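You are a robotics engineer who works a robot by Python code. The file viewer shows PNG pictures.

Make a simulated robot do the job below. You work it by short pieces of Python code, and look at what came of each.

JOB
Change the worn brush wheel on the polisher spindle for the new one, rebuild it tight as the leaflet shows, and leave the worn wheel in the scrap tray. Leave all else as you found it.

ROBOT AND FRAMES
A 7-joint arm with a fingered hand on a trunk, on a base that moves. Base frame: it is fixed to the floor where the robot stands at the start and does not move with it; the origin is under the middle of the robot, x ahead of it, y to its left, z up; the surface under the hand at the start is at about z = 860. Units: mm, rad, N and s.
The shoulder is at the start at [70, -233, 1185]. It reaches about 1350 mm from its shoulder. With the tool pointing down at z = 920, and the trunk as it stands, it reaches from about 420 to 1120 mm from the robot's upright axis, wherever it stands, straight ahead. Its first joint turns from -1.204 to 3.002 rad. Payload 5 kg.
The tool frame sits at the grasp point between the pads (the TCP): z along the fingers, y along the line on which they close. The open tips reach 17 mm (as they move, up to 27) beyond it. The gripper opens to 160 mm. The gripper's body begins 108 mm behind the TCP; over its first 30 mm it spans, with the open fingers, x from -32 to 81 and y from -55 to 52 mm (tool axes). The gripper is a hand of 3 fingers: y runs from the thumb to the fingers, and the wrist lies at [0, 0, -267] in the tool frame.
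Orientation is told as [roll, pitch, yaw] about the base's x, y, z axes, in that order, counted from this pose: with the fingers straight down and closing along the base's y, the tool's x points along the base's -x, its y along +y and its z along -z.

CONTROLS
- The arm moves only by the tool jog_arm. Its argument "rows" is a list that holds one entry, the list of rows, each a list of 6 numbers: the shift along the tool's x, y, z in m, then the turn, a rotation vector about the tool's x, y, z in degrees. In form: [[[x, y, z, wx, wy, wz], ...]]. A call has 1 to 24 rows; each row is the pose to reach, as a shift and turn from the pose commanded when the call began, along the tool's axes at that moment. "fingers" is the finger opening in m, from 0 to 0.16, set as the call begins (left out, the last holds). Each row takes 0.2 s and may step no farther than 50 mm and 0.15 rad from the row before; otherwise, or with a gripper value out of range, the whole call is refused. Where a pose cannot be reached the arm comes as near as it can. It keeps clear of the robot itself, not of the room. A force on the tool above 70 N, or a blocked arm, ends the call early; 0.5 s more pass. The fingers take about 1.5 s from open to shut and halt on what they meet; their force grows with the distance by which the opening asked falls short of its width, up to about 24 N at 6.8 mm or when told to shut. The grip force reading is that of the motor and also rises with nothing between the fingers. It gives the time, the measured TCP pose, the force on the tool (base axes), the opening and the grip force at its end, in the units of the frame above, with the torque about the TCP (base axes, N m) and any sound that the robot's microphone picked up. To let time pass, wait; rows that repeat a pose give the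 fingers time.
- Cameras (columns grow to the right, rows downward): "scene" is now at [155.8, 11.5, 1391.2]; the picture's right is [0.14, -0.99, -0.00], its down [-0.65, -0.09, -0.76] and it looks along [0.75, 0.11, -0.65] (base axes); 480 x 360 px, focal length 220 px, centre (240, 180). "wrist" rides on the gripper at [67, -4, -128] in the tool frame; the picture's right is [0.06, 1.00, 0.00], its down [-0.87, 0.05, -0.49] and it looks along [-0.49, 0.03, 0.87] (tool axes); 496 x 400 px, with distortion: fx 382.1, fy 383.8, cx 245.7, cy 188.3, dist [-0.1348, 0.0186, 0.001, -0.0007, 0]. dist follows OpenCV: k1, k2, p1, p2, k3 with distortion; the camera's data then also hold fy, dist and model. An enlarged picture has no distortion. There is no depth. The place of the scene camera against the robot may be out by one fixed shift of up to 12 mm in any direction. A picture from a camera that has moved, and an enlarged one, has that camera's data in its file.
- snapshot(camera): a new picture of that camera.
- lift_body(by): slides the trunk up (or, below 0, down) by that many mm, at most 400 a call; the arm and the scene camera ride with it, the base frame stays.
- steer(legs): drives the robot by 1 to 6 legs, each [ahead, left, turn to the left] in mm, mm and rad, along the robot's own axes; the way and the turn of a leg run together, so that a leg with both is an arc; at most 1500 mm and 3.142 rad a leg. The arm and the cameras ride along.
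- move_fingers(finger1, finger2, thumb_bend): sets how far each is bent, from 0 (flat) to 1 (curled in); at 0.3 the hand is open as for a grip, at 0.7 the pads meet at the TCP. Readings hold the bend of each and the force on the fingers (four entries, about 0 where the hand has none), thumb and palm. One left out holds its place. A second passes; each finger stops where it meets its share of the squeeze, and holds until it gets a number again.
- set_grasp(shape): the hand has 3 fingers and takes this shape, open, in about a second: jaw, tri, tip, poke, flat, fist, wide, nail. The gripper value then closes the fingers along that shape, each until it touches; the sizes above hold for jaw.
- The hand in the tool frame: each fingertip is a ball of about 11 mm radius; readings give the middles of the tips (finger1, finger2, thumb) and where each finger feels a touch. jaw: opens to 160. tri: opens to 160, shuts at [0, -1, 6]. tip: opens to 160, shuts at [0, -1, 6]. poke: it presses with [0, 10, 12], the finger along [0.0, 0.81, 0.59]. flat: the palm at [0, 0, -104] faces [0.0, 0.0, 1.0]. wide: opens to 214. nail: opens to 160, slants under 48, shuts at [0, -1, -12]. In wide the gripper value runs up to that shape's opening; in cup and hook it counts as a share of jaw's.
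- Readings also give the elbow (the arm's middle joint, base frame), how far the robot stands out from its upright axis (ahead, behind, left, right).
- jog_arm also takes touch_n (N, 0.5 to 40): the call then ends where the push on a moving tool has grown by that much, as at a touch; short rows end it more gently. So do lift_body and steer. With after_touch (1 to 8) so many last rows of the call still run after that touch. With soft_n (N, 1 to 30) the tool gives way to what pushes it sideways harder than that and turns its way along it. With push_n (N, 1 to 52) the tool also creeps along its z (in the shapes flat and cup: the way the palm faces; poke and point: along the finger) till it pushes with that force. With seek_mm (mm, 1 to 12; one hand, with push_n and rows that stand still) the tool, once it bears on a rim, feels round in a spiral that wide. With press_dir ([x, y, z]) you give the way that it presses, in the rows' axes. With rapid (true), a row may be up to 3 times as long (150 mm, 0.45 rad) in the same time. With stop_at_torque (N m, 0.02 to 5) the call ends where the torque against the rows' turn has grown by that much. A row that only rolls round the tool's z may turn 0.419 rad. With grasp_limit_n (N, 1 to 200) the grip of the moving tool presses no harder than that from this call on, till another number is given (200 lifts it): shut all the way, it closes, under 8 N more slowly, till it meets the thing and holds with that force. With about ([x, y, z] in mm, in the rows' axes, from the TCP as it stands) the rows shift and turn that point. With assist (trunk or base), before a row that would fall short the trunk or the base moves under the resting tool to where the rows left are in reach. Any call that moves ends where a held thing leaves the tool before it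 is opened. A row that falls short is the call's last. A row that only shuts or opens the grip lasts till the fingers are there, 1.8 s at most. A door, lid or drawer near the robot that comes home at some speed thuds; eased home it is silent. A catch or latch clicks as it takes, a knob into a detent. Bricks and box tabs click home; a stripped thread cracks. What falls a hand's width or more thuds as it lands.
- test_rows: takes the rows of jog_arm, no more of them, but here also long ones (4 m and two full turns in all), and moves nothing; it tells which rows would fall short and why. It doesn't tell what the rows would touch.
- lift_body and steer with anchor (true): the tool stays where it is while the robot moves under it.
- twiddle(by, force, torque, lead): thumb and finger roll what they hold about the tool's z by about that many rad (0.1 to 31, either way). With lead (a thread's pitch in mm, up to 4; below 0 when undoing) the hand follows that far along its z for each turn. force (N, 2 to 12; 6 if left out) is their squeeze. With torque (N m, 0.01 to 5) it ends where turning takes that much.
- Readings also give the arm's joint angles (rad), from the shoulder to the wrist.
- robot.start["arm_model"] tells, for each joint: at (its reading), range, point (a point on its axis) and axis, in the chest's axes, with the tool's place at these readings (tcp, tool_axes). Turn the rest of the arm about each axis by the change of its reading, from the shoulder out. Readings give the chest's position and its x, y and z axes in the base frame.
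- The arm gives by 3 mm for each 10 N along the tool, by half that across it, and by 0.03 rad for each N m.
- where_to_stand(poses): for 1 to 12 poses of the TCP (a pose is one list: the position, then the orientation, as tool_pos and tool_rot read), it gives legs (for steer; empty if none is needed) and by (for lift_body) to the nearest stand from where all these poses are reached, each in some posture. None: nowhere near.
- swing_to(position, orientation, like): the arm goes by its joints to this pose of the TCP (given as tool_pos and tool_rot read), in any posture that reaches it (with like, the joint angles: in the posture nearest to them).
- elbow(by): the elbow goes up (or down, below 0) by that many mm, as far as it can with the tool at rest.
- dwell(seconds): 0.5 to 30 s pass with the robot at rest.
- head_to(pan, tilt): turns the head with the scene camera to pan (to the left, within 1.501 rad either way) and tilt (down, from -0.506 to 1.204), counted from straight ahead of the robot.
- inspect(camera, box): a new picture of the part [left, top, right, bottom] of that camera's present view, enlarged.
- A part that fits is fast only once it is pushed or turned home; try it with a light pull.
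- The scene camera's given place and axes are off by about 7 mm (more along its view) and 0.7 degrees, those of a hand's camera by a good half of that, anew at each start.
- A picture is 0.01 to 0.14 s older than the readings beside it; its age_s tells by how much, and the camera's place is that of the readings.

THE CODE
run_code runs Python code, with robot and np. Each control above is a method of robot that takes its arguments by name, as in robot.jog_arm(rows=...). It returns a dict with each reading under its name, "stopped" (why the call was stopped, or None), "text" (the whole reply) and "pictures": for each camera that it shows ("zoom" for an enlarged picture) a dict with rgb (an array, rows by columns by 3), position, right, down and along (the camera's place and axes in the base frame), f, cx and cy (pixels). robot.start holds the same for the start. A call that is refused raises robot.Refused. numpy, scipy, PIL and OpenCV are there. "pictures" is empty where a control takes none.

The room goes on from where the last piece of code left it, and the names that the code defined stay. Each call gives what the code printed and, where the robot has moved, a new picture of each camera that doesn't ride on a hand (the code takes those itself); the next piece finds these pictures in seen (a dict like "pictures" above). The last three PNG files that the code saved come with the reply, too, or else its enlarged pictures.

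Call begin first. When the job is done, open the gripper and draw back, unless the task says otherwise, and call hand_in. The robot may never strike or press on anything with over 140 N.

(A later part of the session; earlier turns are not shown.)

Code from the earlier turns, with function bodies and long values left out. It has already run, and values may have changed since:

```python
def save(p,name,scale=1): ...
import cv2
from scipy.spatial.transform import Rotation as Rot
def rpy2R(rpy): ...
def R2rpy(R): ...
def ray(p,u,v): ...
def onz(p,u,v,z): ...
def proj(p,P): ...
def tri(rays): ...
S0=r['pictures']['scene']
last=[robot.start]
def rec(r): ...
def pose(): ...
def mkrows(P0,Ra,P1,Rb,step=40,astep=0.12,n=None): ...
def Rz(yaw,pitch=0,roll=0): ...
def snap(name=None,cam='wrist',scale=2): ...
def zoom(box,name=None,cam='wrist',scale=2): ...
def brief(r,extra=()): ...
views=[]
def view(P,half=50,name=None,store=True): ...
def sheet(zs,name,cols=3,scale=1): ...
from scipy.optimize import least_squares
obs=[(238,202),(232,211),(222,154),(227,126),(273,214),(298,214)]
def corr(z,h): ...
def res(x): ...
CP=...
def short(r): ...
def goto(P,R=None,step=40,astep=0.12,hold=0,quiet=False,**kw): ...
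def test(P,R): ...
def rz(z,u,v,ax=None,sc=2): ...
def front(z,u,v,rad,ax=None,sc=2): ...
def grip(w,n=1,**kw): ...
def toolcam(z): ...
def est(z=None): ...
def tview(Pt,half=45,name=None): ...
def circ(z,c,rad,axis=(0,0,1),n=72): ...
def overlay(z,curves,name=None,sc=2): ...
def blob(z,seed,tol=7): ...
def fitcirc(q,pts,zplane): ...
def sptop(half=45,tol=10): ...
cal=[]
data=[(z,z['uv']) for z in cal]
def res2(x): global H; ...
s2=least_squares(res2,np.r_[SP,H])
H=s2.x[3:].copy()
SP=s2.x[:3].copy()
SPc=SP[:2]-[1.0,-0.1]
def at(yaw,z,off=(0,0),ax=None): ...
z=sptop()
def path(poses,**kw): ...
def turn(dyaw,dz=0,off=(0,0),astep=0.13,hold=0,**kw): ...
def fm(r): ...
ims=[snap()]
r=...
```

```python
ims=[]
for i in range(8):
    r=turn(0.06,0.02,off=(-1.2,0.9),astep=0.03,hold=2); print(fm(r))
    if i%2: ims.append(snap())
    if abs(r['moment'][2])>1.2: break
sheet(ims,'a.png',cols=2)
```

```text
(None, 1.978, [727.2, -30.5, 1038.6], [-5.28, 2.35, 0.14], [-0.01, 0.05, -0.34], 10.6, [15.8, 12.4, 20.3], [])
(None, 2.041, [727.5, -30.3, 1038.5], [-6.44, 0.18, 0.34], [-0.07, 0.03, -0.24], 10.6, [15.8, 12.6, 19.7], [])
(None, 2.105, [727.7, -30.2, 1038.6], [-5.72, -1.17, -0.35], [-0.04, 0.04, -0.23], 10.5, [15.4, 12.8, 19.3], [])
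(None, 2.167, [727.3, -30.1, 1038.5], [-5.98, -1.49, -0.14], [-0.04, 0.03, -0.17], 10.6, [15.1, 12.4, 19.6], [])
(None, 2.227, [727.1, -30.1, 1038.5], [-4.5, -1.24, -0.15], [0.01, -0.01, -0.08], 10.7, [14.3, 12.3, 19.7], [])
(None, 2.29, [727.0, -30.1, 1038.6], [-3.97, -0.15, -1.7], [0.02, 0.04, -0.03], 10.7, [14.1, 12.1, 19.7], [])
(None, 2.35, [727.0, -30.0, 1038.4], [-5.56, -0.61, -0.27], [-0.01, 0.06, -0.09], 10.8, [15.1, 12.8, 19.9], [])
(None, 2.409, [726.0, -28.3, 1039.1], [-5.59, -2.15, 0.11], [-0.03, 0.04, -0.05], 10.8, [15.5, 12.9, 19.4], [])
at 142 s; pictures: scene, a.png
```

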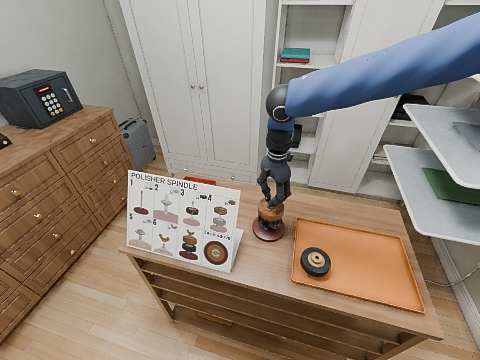

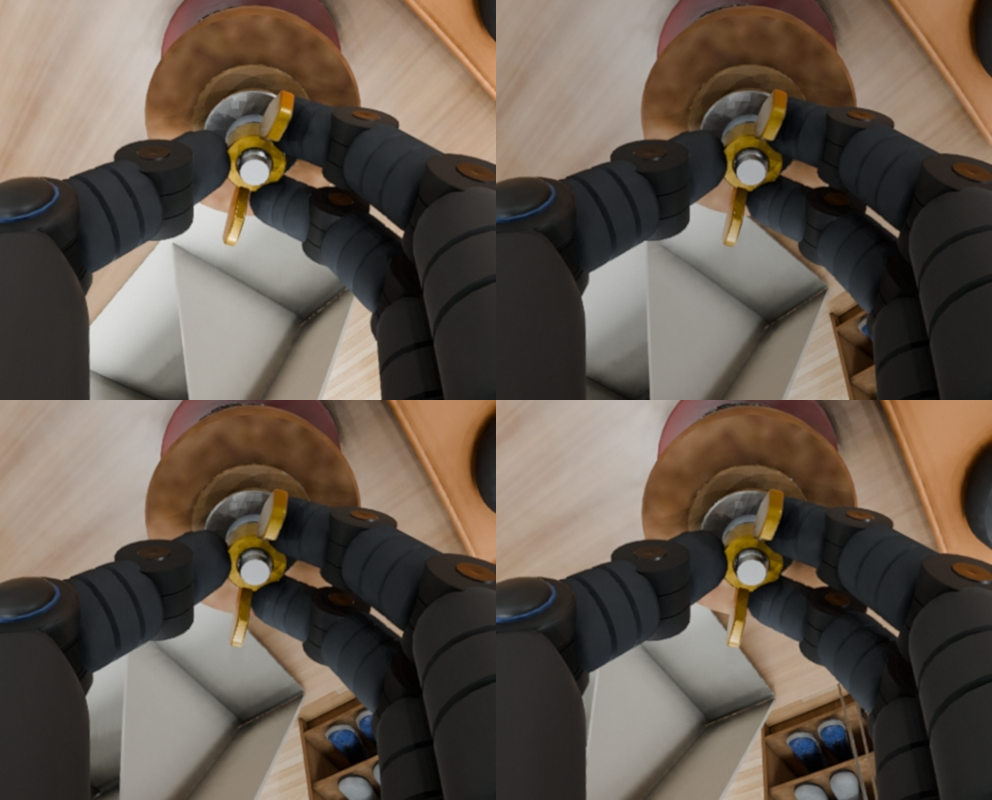

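```python
nut={'a':2.409-0.22-1.57}   # angle undone so far
PITCH=2.0
def rise(): return nut['a']/(2*np.pi)*PITCH
def chk(r):
    assert not r['stopped'] and not short(r), r['text']
    for k in r:
        if 'sound' in k or 'hear' in k: print('SOUND',k,r[k])
    return r
def spin_to(y1,z=None,off=(0,0),hold=1):
    # free rotation about the spindle from the tracked yaw
    y0=st['yaw']; z0=CP[0][2]; z=z0 if z is None else z
    n=max(1,int(np.ceil(abs(y1-y0)/0.145)))
    ps=[at(y0+(y1-y0)*i/n,z0+(z-z0)*i/n,off) for i in range(1,n+1)]
    ps+= [ps[-1]]*hold
    for i in range(0,len(ps),22):
        r=chk(path(ps[i:i+22]))
    st['yaw']=y1; return r
st={'yaw':2.41}
chk(grip(0,n=2,grasp_limit_n=10))
d=3.9-2.41
r=chk(turn(d,d/(2*np.pi)*PITCH,off=(-1.2,0.9),hold=2)); print(fm(r)); nut['a']+=d; st['yaw']=3.9
chk(grip(76))
spin_to(3.9-0.2-np.pi,1039+rise())
ims=[snap()]
def stroke(sgn=1,zoff=0,lim=10,d=np.pi,back=True):
    r=chk(grip(0,n=2,grasp_limit_n=lim)); w=r['grip_width']
    r=chk(turn(sgn*d,sgn*d/(2*np.pi)*PITCH,astep=0.145,hold=2)); nut['a']+=sgn*d; st['yaw']+=sgn*d
    print(round(nut['a']/2/np.pi,2),w,fm(r)[1:])
    if back:
        chk(grip(76)); spin_to(st['yaw']-sgn*np.pi,1039+rise()+zoff)
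    return r
for i in range(3):
    stroke(); ims.append(snap())
sheet(ims,'a.png',cols=2)
```

```text
(None, -2.38, [725.6, -30.0, 1039.1], [-5.67, -6.45, 0.91], [-0.02, 0.07, -0.01], 11.2, [6.9, 7.7, 9.0], [])
0.84 12.6 (-2.58, [727.2, -31.6, 1040.3], [0.01, -5.71, 0.04], [-0.05, -0.01, -0.04], 12.5, [7.5, 7.4, 5.7], [])
1.34 12.8 (-2.579, [725.5, -32.7, 1041.9], [3.36, -2.25, 0.11], [-0.03, 0.0, -0.05], 11.7, [9.3, 4.3, 6.1], [])
1.84 13.9 (-2.58, [725.8, -30.6, 1043.9], [3.66, -5.88, -0.82], [-0.04, -0.03, -0.04], 12.6, [8.7, 5.4, 5.1], [])
at 200 s; pictures: scene, a.png
```

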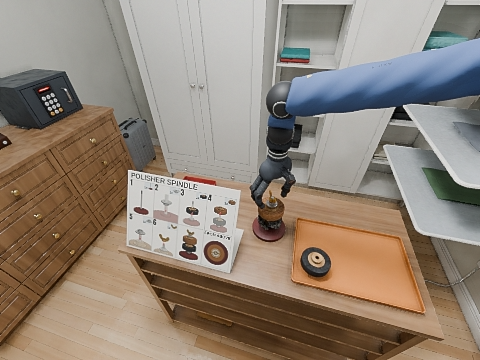

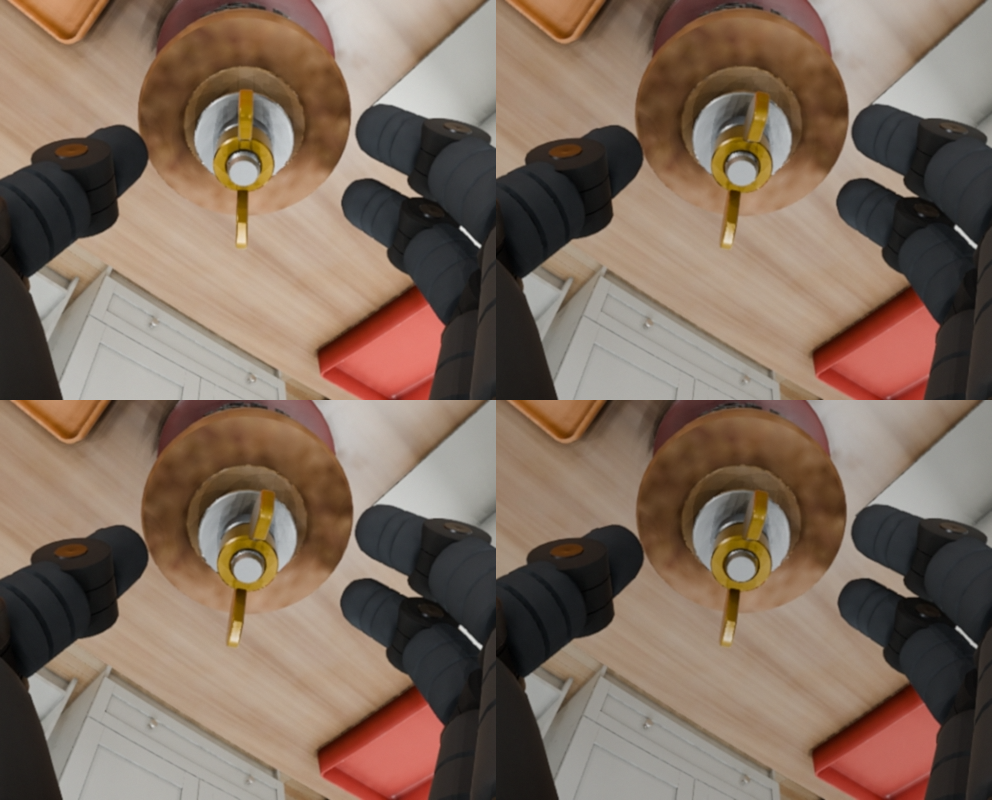

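```python
nut['a']-=0.15
for i in range(4): stroke()
def nutcheck(name='a.png',rs=None):
    rs=rise() if rs is None else rs
    P,R=pose(); z=tview(R.T@(np.r_[SP[:2],1039+rs]-P),half=60); q=toolcam(z)
    f=lambda zz: z['R'].T@(np.r_[SP[:2],zz]-z['tcp'])
    overlay(z,[circ(q,f(SP[2]),5),circ(q,f(1038.7+rs),11),circ(q,f(1015.5),21)],name); return z
z=nutcheck(); print(rise())
zoom([255,185,285,215],'b.png',cam='scene')
```

```text
2.31 13.7 (-2.579, [725.2, -31.1, 1043.9], [2.88, -3.96, -0.27], [-0.04, -0.05, -0.06], 13.0, [8.2, 4.8, 5.0], [])
2.81 11.3 (-2.576, [725.9, -30.2, 1045.5], [0.21, -3.34, 1.37], [-0.06, -0.04, -0.04], 10.7, [7.9, 5.4, 7.4], [])
3.31 12.5 (-2.575, [725.5, -31.3, 1046.9], [3.32, -3.28, 0.06], [-0.05, -0.01, -0.06], 12.7, [8.6, 5.2, 6.8], [])
3.81 12.6 (-2.58, [725.6, -31.7, 1046.5], [3.34, -5.46, 0.35], [-0.07, -0.03, -0.03], 12.5, [8.8, 5.1, 4.7], [])
7.623569067034046
at 262 s; pictures: scene, a.png, b.png
```

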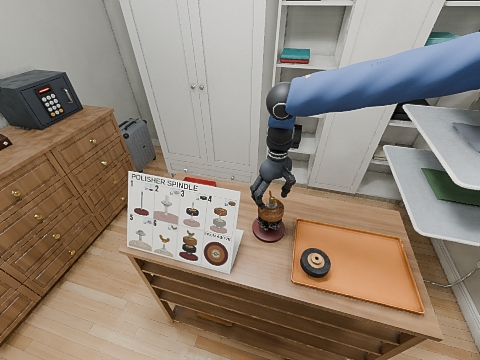

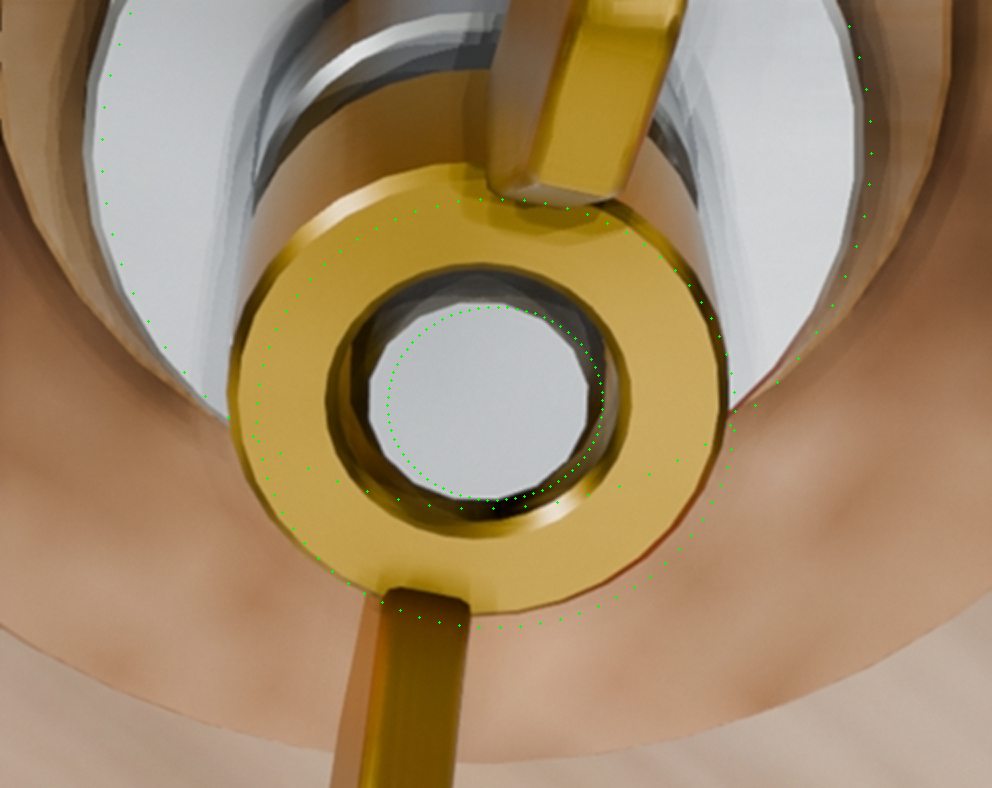

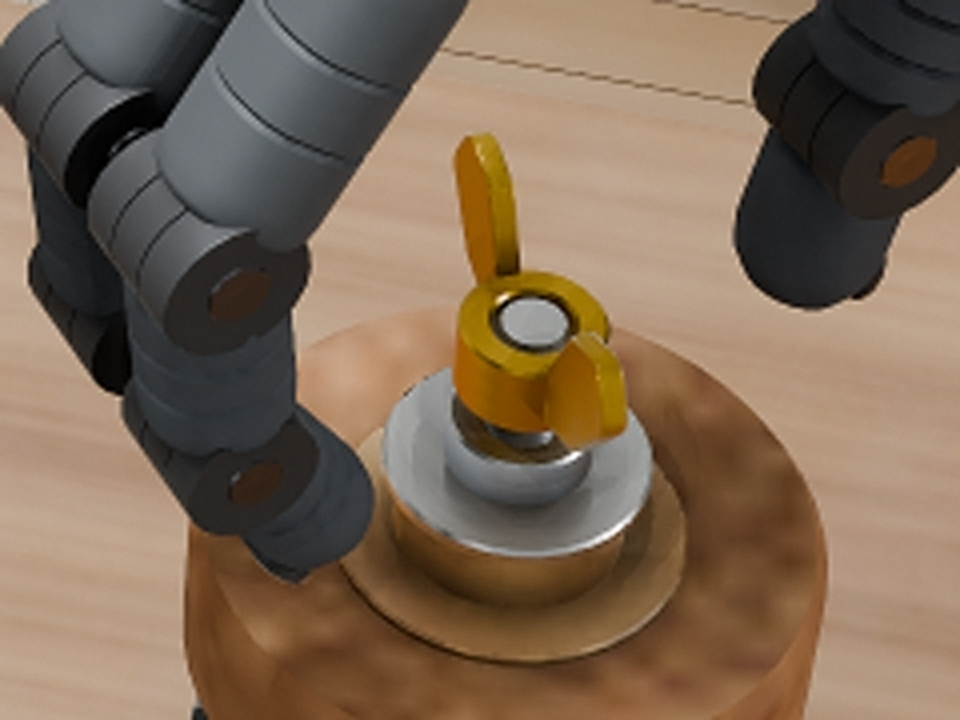

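```python
PITCH=1.75
spin_to(st['yaw'],1039+rise()+1.5)
for i in range(10): stroke(zoff=2.0)
z=nutcheck(); print(rise())
zoom([255,183,285,213],'b.png',cam='scene')
```

```text
4.31 13.4 (-2.581, [724.9, -29.2, 1049.8], [0.05, -1.3, 0.01], [-0.02, 0.0, -0.01], 12.3, [6.5, 6.1, 7.7], [])
4.81 13.3 (-2.576, [725.3, -32.4, 1049.6], [1.5, -2.48, 0.5], [0.0, -0.03, -0.03], 13.0, [6.9, 6.0, 6.9], [])
5.31 12.6 (-2.578, [725.9, -30.9, 1050.8], [0.54, -1.82, -0.82], [-0.03, -0.03, 0.0], 10.7, [4.5, 4.3, 5.1], [])
5.81 10.9 (-2.578, [726.3, -31.1, 1051.3], [1.25, -0.53, -0.16], [-0.01, -0.05, -0.01], 10.6, [6.6, 5.7, 7.4], [])
6.31 12.8 (-2.573, [726.1, -30.8, 1052.7], [2.42, -3.96, 1.3], [0.0, 0.01, -0.04], 11.1, [5.3, 7.2, 6.5], [])
6.81 11.6 (-2.577, [725.7, -31.1, 1053.9], [1.85, -3.62, 1.48], [-0.01, -0.02, 0.02], 11.1, [5.5, 6.9, 5.7], [])
7.31 10.6 (-2.575, [725.7, -31.5, 1054.1], [0.02, -4.17, 1.55], [-0.07, 0.02, -0.01], 10.2, [4.3, 3.1, 2.9], [])
7.81 9.5 (-2.579, [724.7, -31.3, 1057.0], [1.6, -6.11, 2.6], [-0.03, 0.0, 0.01], 6.7, [4.0, 3.8, 2.3], [])
8.31 10.3 (-2.575, [726.6, -31.8, 1057.5], [3.17, -5.15, 3.03], [0.01, -0.03, -0.01], 7.2, [6.2, 3.5, 3.3], [])
8.81 7.9 (-2.578, [726.0, -32.8, 1060.0], [6.12, -6.36, 4.07], [-0.02, -0.08, -0.05], 3.1, [8.4, 3.7, 4.2], [])
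15.420622933654794
at 417 s; pictures: scene, a.png, b.png
```

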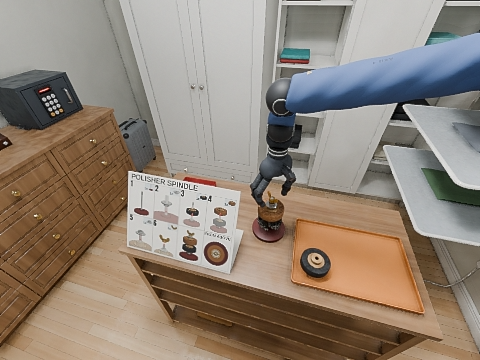

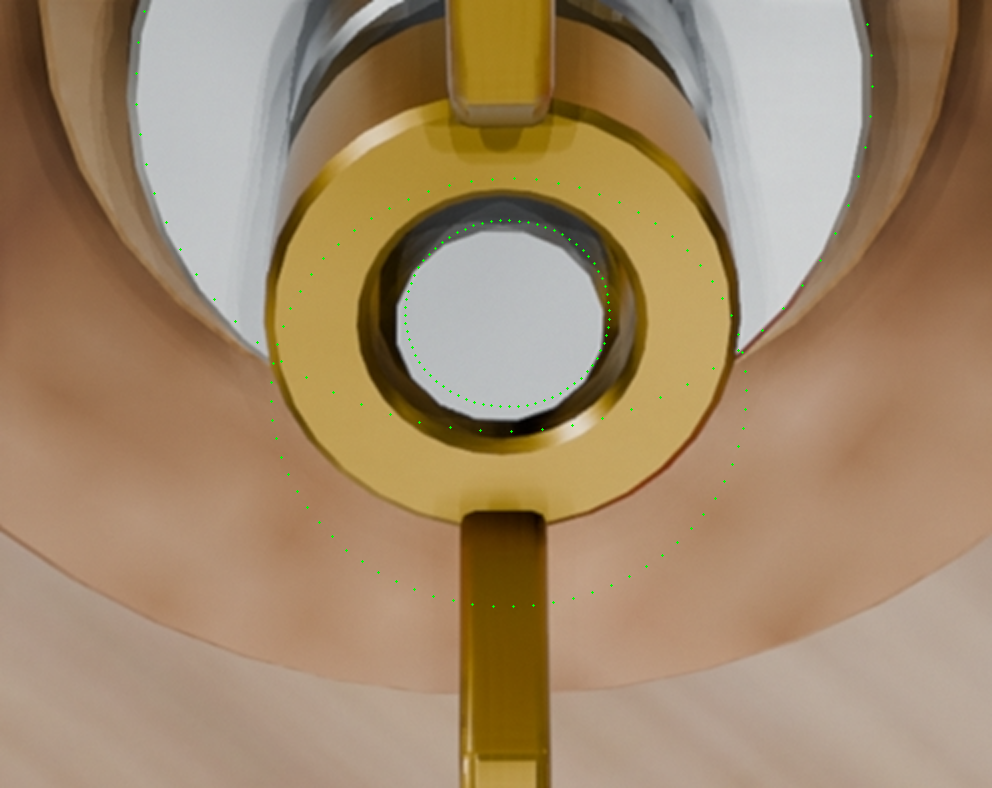

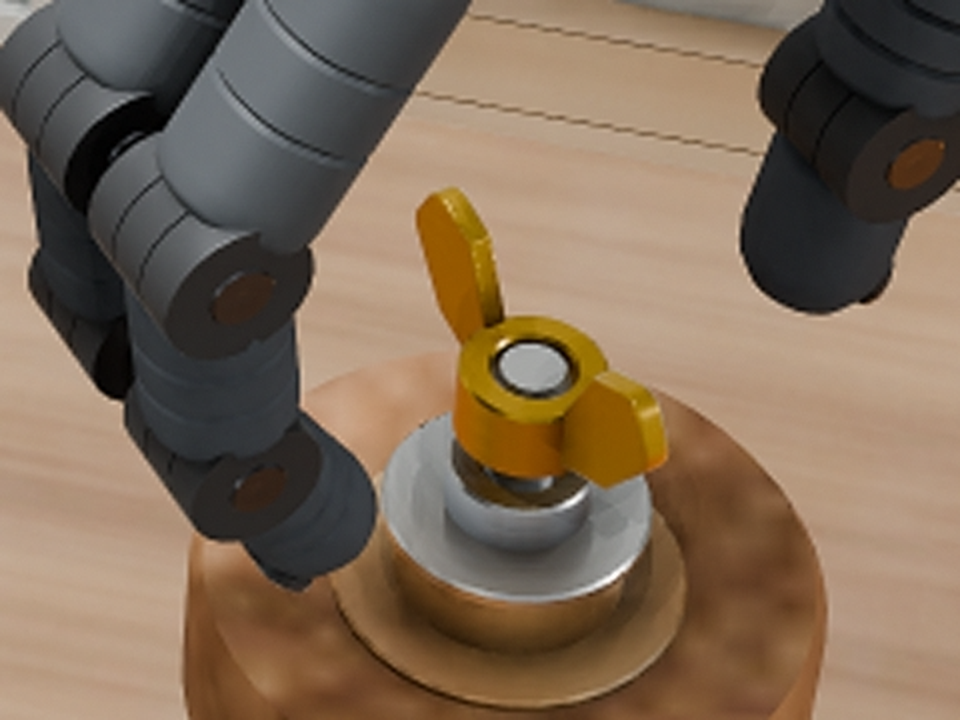

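```python
spin_to(st['yaw'],1047.3)
z=sptop(); print(z['Pt'],st['yaw'])
r=chk(grip(0,n=3,grasp_limit_n=10)); brief(r,('fingertips','finger forces'))
zN0=tview([0,0,3],half=60,name='a.png')
r=goto(CP[0]+[0,0,5],step=1,hold=2,touch_n=4)
zoom([255,183,285,213],'b.png',cam='scene')
```

```text
[-0.04  0.27  2.65] 0.5584073464102066
{'t': 420.6, 'tool_pos': [726.2, -31.8, 1048.1], 'tool_rot': [-0.003, 0.001, 0.561], 'force': [0.1, 0.6, 0.1], 'mean force': [0.15, -0.21, 0.03], 'moment': [0.01, -0.01, 0.03], 'grip_width': 13.3, 'grip_force': 7.3, 'finger forces': [2.7, 3.3, 0.0, 0.1, 6.0, 0.0], 'fingertips': [[15.1, 12.5, 5.8], [-15.4, 14.2, 5.6], [0.7, -20.8, 4.1]], 'touch': [[8.7, 6.7, 5.6], [-9.9, 6.7, 6.3], [-1.5, -11.1, 5.5]], 'joint angles': [1.859, 0.384, -1.965, 1.841, -1.234, 0.176, 0.873], "joints allow a turn about the tool's z of": [2.094, -4.014]}
{'t': 422.3, 'tool_pos': [724.4, -31.3, 1052.7], 'tool_rot': [-0.003, 0.001, 0.561], 'force': [1.2, -0.5, -1.9], 'mean force': [0.62, -0.76, -0.82], 'moment': [-0.02, -0.01, 0.05], 'grip_width': 11.3, 'grip_force': 10.1, 'touch': [[8.4, 6.0, 6.4], [-9.5, 7.2, 6.2], [-2.2, -11.6, 5.0]], 'joint angles': [1.864, 0.384, -1.962, 1.843, -1.239, 0.182, 0.874], "joints allow a turn about the tool's z of": [2.094, -4.014]}
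   cmd [ 724.11  -31.09 1052.3 ] meas-cmd [ 0.29 -0.21  0.4 ] [-3.07 -0.75  2.59]
at 422 s; pictures: scene, a.png, b.png
```

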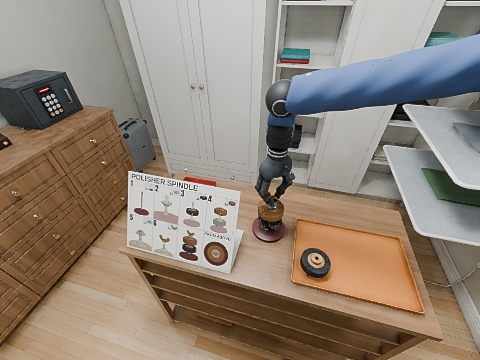

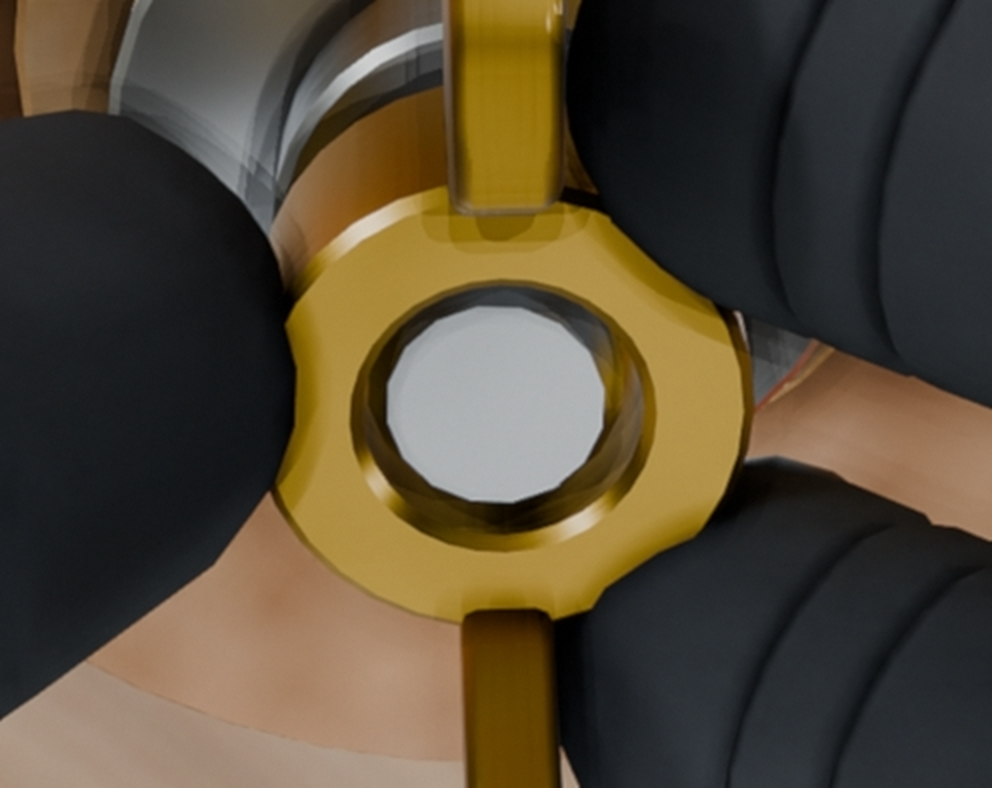

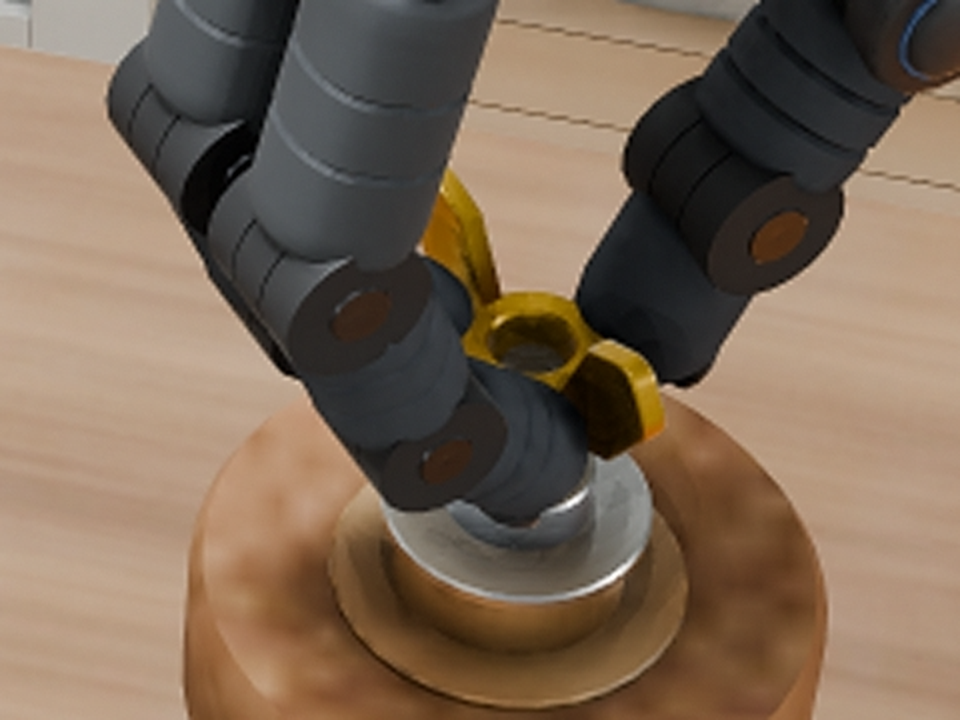

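```python
r=chk(goto(CP[0]+[0,0,14],step=1.5,hold=1,touch_n=5))
r=chk(goto(CP[0]+[0,0,30],step=10,hold=1))
zN1=tview([0,0,3],half=60,name='a.png')
r=chk(goto([725,-205,1096],Rz(0),step=25,hold=1))
r=chk(goto([725,-205,960],Rz(0),step=25,hold=1))
T1=snap('b.png')
```

```text
{'t': 424.7, 'tool_pos': [725.6, -31.6, 1066.1], 'tool_rot': [-0.003, 0.001, 0.561], 'force': [-1.0, -0.5, -0.9], 'moment': [-0.01, 0.0, 0.01], 'grip_width': 11.3, 'grip_force': 9.5, 'touch': [[8.9, 6.0, 6.7], [-9.9, 7.1, 5.6], [-1.8, -11.3, 5.1]], 'joint angles': [1.878, 0.387, -1.95, 1.845, -1.251, 0.199, 0.874], "joints allow a turn about the tool's z of": [2.094, -4.014]}
   cmd [ 724.11  -31.09 1066.3 ] meas-cmd [ 1.49 -0.51 -0.2 ] [-3.07 -0.75  2.59]
{'t': 426.1, 'tool_pos': [724.5, -29.9, 1097.3], 'tool_rot': [-0.003, 0.001, 0.561], 'force': [-0.5, -0.1, -0.6], 'moment': [-0.02, 0.0, -0.03], 'grip_width': 11.3, 'grip_force': 10.3, 'touch': [[8.5, 6.2, 5.6], [-10.6, 7.5, 6.2], [-2.2, -11.3, 5.5]], 'joint angles': [1.955, 0.377, -1.99, 1.857, -1.216, 0.26, 0.89], "joints allow a turn about the tool's z of": [2.094, -4.014]}
   cmd [ 724.11  -31.09 1096.3 ] meas-cmd [0.39 1.19 1.  ] [-3.07 -0.75  2.59]
{'t': 428.1, 'tool_pos': [724.5, -203.6, 1096.5], 'tool_rot': [-0.002, -0.003, 0.007], 'force': [0.3, -0.5, 0.2], 'moment': [-0.04, 0.01, 0.0], 'grip_width': 11.2, 'grip_force': 9.7, 'touch': [[8.6, 5.5, 6.1], [-10.0, 7.1, 5.7], [-2.1, -11.1, 4.7]], 'joint angles': [1.972, 0.66, -2.032, 1.934, -1.271, 0.213, 1.229], "joints allow a turn about the tool's z of": [1.745, -4.363]}
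   cmd [ 725. -205. 1096.] meas-cmd [-0.5  1.4  0.5] [-1.99 -3.01  7.  ]
{'t': 429.8, 'tool_pos': [727.4, -205.3, 959.8], 'tool_rot': [-0.004, -0.003, 0.007], 'force': [0.4, 0.5, -0.7], 'moment': [-0.02, 0.0, 0.05], 'grip_width': 11.2, 'grip_force': 10.1, 'touch': [[8.9, 6.9, 5.6], [-10.6, 7.6, 6.4], [-2.2, -10.7, 4.5]], 'joint angles': [1.803, 0.637, -2.1, 1.881, -1.15, 0.054, 1.201], "joints allow a turn about the tool's z of": [1.745, -4.189]}
   cmd [ 725. -205.  960.] meas-cmd [ 2.4 -0.3 -0.2] [-3.99 -3.01  6.99]
at 430 s; pictures: scene, a.png, b.png
```

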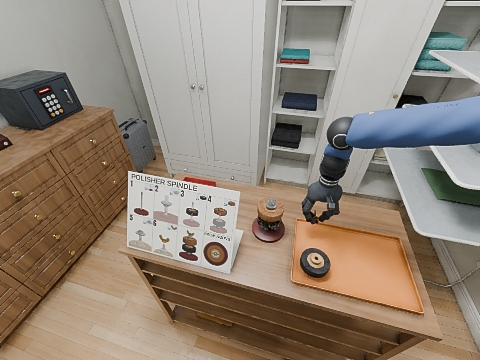

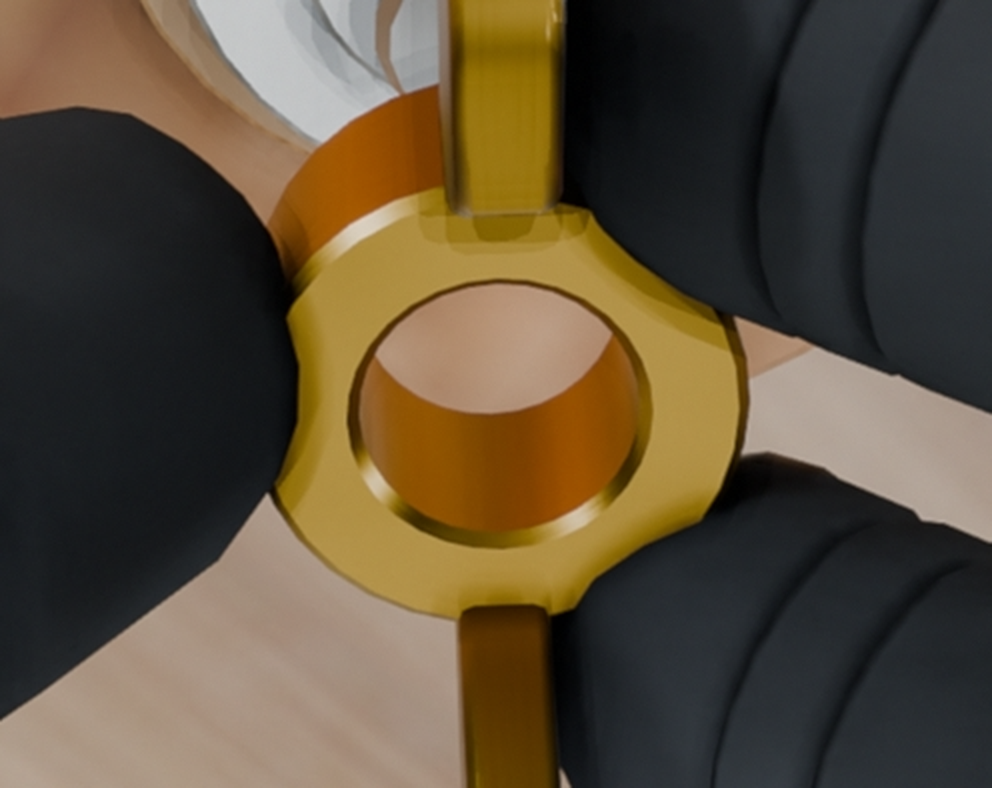

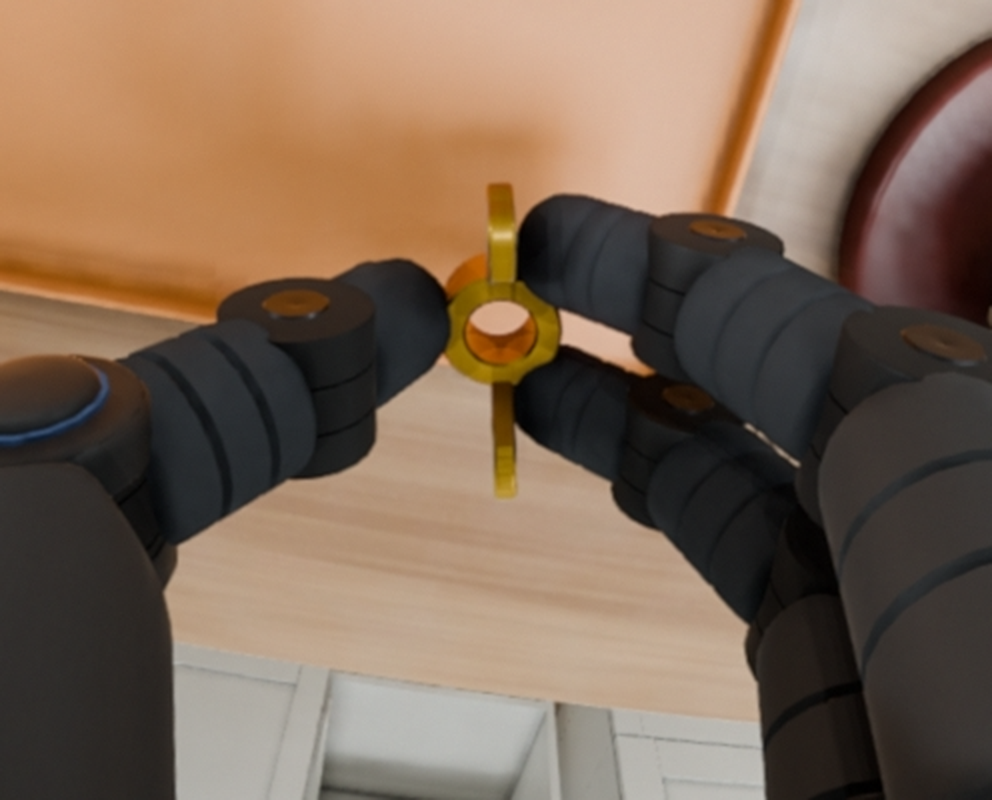

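```python
print(onz(corr(T1|dict(R=pose()[1]),H),100/2,300/2,875))
r=chk(goto([720,-205,892],Rz(0),step=15,hold=1))
r=goto([720,-205,870],Rz(0),step=1,touch_n=2); print(r.get('touch'))
zN2=tview([0,0,3],half=60,name='a.png')
```

```text
[ 764.63 -329.45  875.  ]
{'t': 431.2, 'tool_pos': [719.2, -203.4, 891.1], 'tool_rot': [-0.004, -0.001, 0.007], 'force': [-0.5, -0.3, -0.3], 'moment': [0.0, -0.02, 0.01], 'grip_width': 11.2, 'grip_force': 10.1, 'touch': [[8.5, 5.9, 5.7], [-9.7, 7.1, 6.4], [-1.7, -10.9, 4.7]], 'joint angles': [1.721, 0.616, -2.138, 1.85, -1.08, -0.016, 1.19], "joints allow a turn about the tool's z of": [1.92, -4.189]}
   cmd [ 720. -205.  892.] meas-cmd [-0.8  1.6 -0.9] [-4.   -1.01  7.  ]
{'stopped': "stopped in row 13: the force on the tool changed by as much as was asked; the commanded pose now lies on the row's line, as far along as the tool got", 't': 434.3, 'tool_pos': [721.0, -204.5, 882.7], 'tool_rot': [-0.004, -0.003, 0.007], 'force': [-0.2, 0.5, -0.2], 'moment': [-0.01, -0.03, -0.02], 'grip_width': 11.8, 'grip_force': 9.9, 'touch': [[8.9, 5.1, 6.0], [-9.8, 7.3, 6.2], [-1.8, -10.5, 4.9]], 'joint angles': [1.707, 0.614, -2.138, 1.836, -1.075, -0.024, 1.18], "joints allow a turn about the tool's z of": [1.92, -4.189], 'stopped in row 13': "the force on the tool changed by as much as was asked; the commanded pose now lies on the row's line, as far along as the tool got"}
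   cmd [ 721.  -204.5  882.7] meas-cmd [0. 0. 0.] [0. 0. 0.]
[[8.9, 5.1, 6.0], [-9.8, 7.3, 6.2], [-1.8, -10.5, 4.9]]
at 434 s; pictures: scene, a.png
```

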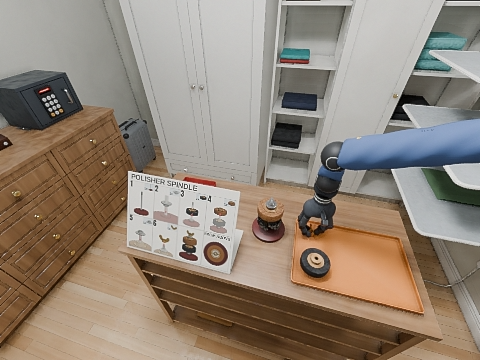

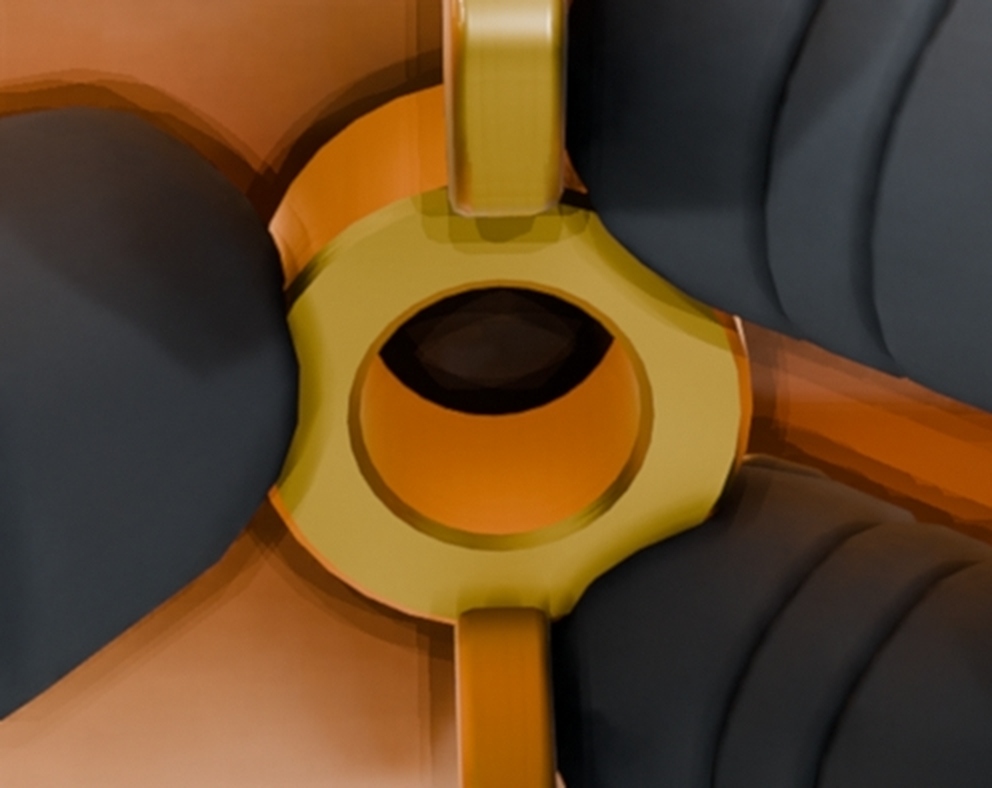

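```python
NUTP=CP[0].copy()
chk(grip(24)); chk(grip(45))
zN3=tview([0,0,3],half=60)
r=chk(goto(CP[0]+[0,0,30],Rz(0),step=8))
r=chk(goto([690,-205,1000],Rz(0),step=25,hold=1,fingers=0.13))
T2=snap('a.png')
r=chk(goto([598,-198,985],Rz(0),step=25,hold=2))
T3=snap('b.png'); T3=dict(T3); T3['tcp'],T3['R']=est(T3)
```

```text
{'t': 437.8, 'tool_pos': [721.7, -203.8, 912.1], 'tool_rot': [0.001, -0.002, -0.003], 'force': [-0.2, 0.6, -0.4], 'moment': [0.02, 0.01, -0.02], 'grip_width': 45.5, 'grip_force': 0.0, 'joint angles': [1.738, 0.628, -2.115, 1.861, -1.108, 0.0, 1.199], "joints allow a turn about the tool's z of": [1.92, -4.189]}
   cmd [ 721.  -204.5  912.7] meas-cmd [ 0.7  0.7 -0.6] [ 1. -2. -3.]
{'t': 439.2, 'tool_pos': [691.4, -205.3, 1000.7], 'tool_rot': [-0.001, 0.005, -0.002], 'force': [0.5, 0.0, -0.2], 'moment': [-0.01, -0.02, 0.0], 'grip_width': 129.7, 'grip_force': 0.1, 'joint angles': [1.862, 0.677, -2.077, 1.986, -1.192, 0.08, 1.269], "joints allow a turn about the tool's z of": [1.745, -4.363]}
   cmd [ 690. -205. 1000.] meas-cmd [ 1.4 -0.3  0.7] [-0.99  5.   -2.  ]
{'t': 440.7, 'tool_pos': [598.9, -196.8, 984.8], 'tool_rot': [-0.001, 0.005, -0.002], 'force': [0.3, 0.1, -0.2], 'mean force': [-0.32, 0.0, 0.36], 'moment': [-0.03, -0.01, 0.0], 'grip_width': 129.7, 'grip_force': 0.0, 'joint angles': [1.847, 0.714, -2.084, 2.192, -1.187, -0.017, 1.424], "joints allow a turn about the tool's z of": [1.571, -4.363]}
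   cmd [ 598. -198.  985.] meas-cmd [ 0.9  1.2 -0.2] [-0.99  5.   -2.  ]
at 441 s; pictures: scene, a.png, b.png
```

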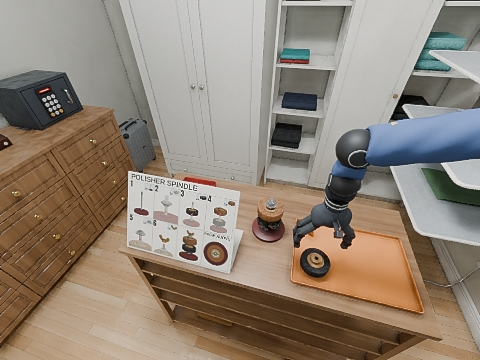

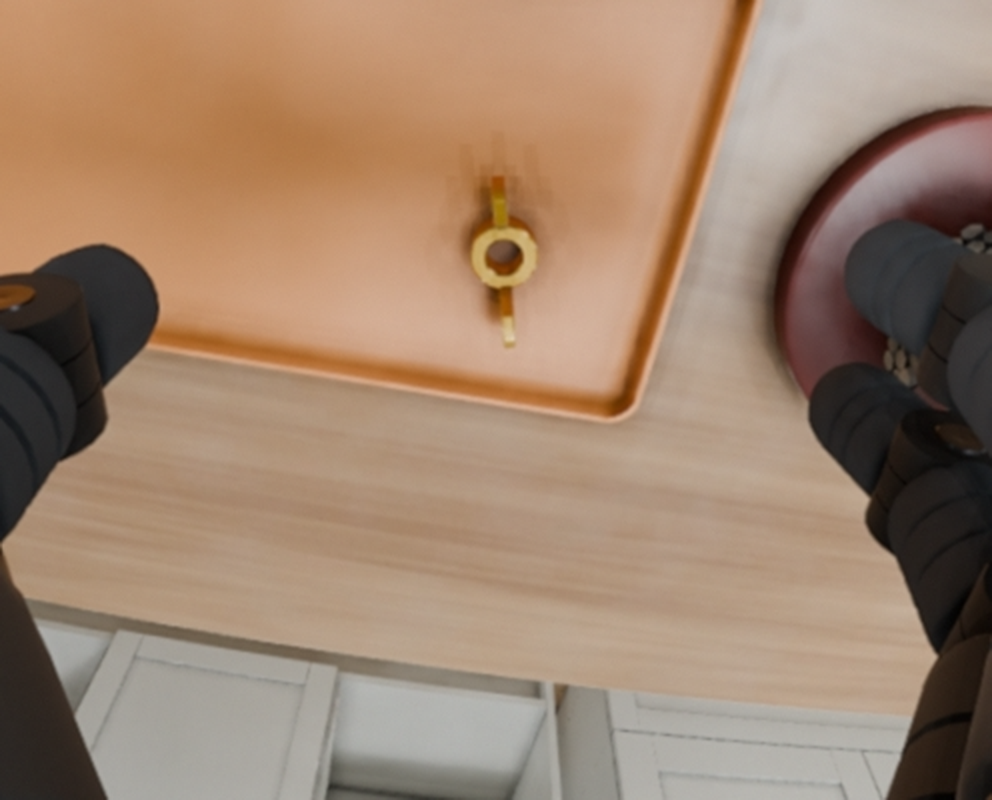

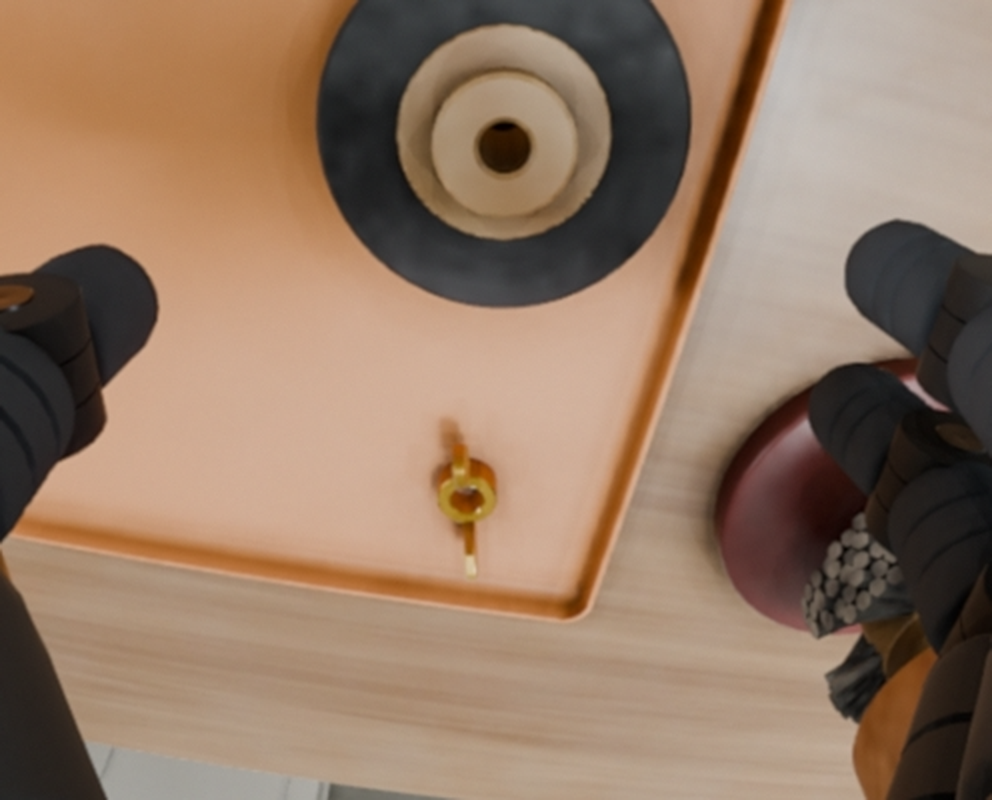

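```python
def wcam(z):
    q=toolcam(z); R=z['R']; q['position']=z['tcp']+R@q['position']
    for k in('right','down','along'): q[k]=R@q[k]
    return q
NEW=onz(wcam(T3),505/2,145/2,923.5); print('new',NEW, onz(wcam(T3),318/2,120/2,908),onz(wcam(T3),691/2,120/2,908))
S1=seen['scene']
print('shelf',tri([ray(S0,397,118),ray(S1,384,147)]),tri([ray(S0,421,67),ray(S1,406,108)]), last[0]['elbow'])
print(onz(S1,447,51,1500),onz(S1,447,51,1400))
r=chk(goto([620,-198,1100],Rz(0),step=30))
r=chk(goto(*at(0,1100),step=30,hold=1)); st['yaw']=0
r=chk(goto(*at(0,1050),step=20,hold=2))
z=sptop(half=70); print(z['Pt'],z['rad'],z['tcp']+z['R']@z['Pt']); save(z,'a.png',2)
r=chk(goto(*at(0,992),step=15,hold=2))
snap('b.png')
```

```text
new [ 577.63 -196.46  923.5 ] [ 576.94 -245.51  908.  ] [ 570.93 -147.54  908.  ]
shelf (array([1657.21, -833.36,  747.25]), [4.467206522731628, 4.467206522731829]) (array([1552.62, -779.29, 1080.28]), [13.220458670736067, 13.220458670736205]) [503.8, -575.4, 1508.0]
[ 830.65 -407.38 1500.  ] [1423.4  -771.86 1400.  ]
{'t': 442.1, 'tool_pos': [619.4, -199.6, 1102.5], 'tool_rot': [0.003, 0.005, -0.001], 'force': [0.0, 0.9, -0.3], 'moment': [0.0, 0.01, 0.0], 'grip_width': 129.7, 'grip_force': 0.0, 'joint angles': [2.032, 0.726, -2.039, 2.19, -1.253, 0.19, 1.417], "joints allow a turn about the tool's z of": [1.571, -4.363]}
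   cmd [ 620. -198. 1100.] meas-cmd [-0.6 -1.6  2.5] [ 3.    5.   -1.01]
{'t': 444.2, 'tool_pos': [727.0, -32.3, 1099.7], 'tool_rot': [0.003, 0.005, -0.001], 'force': [-0.2, 0.4, 0.1], 'moment': [0.01, 0.02, 0.03], 'grip_width': 129.7, 'grip_force': 0.1, 'joint angles': [1.951, 0.384, -1.984, 1.85, -1.22, 0.267, 1.443], "joints allow a turn about the tool's z of": [1.571, -4.538]}
   cmd [ 724.11  -31.09 1100.  ] meas-cmd [ 2.89 -1.21 -0.3 ] [ 3.    5.   -1.01]
{'t': 445.3, 'tool_pos': [725.8, -32.1, 1049.3], 'tool_rot': [0.001, 0.005, -0.001], 'force': [0.0, -0.4, -0.2], 'mean force': [0.32, -0.03, -0.26], 'moment': [-0.01, -0.02, 0.01], 'grip_width': 129.7, 'grip_force': 0.0, 'joint angles': [1.885, 0.377, -2.004, 1.843, -1.194, 0.199, 1.443], "joints allow a turn about the tool's z of": [1.571, -4.538]}
   cmd [ 724.11  -31.09 1050.  ] meas-cmd [ 1.69 -1.01 -0.7 ] [ 1.  5. -1.]
[10.95 -5.14  4.56] 12.451502088304004 [ 714.34  -36.6  1044.67]
{'t': 446.6, 'tool_pos': [727.1, -29.8, 990.6], 'tool_rot': [0.003, 0.005, -0.001], 'force': [0.5, 0.1, 0.3], 'mean force': [0.18, 0.03, -0.63], 'moment': [-0.02, -0.02, 0.03], 'grip_width': 129.7, 'grip_force': 0.1, 'joint angles': [1.819, 0.363, -2.039, 1.82, -1.15, 0.134, 1.435], "joints allow a turn about the tool's z of": [1.571, -4.538]}
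   cmd [724.11 -31.09 992.  ] meas-cmd [ 2.99  1.29 -1.4 ] [ 3.    5.   -1.01]
at 447 s; pictures: scene, a.png, b.png
```

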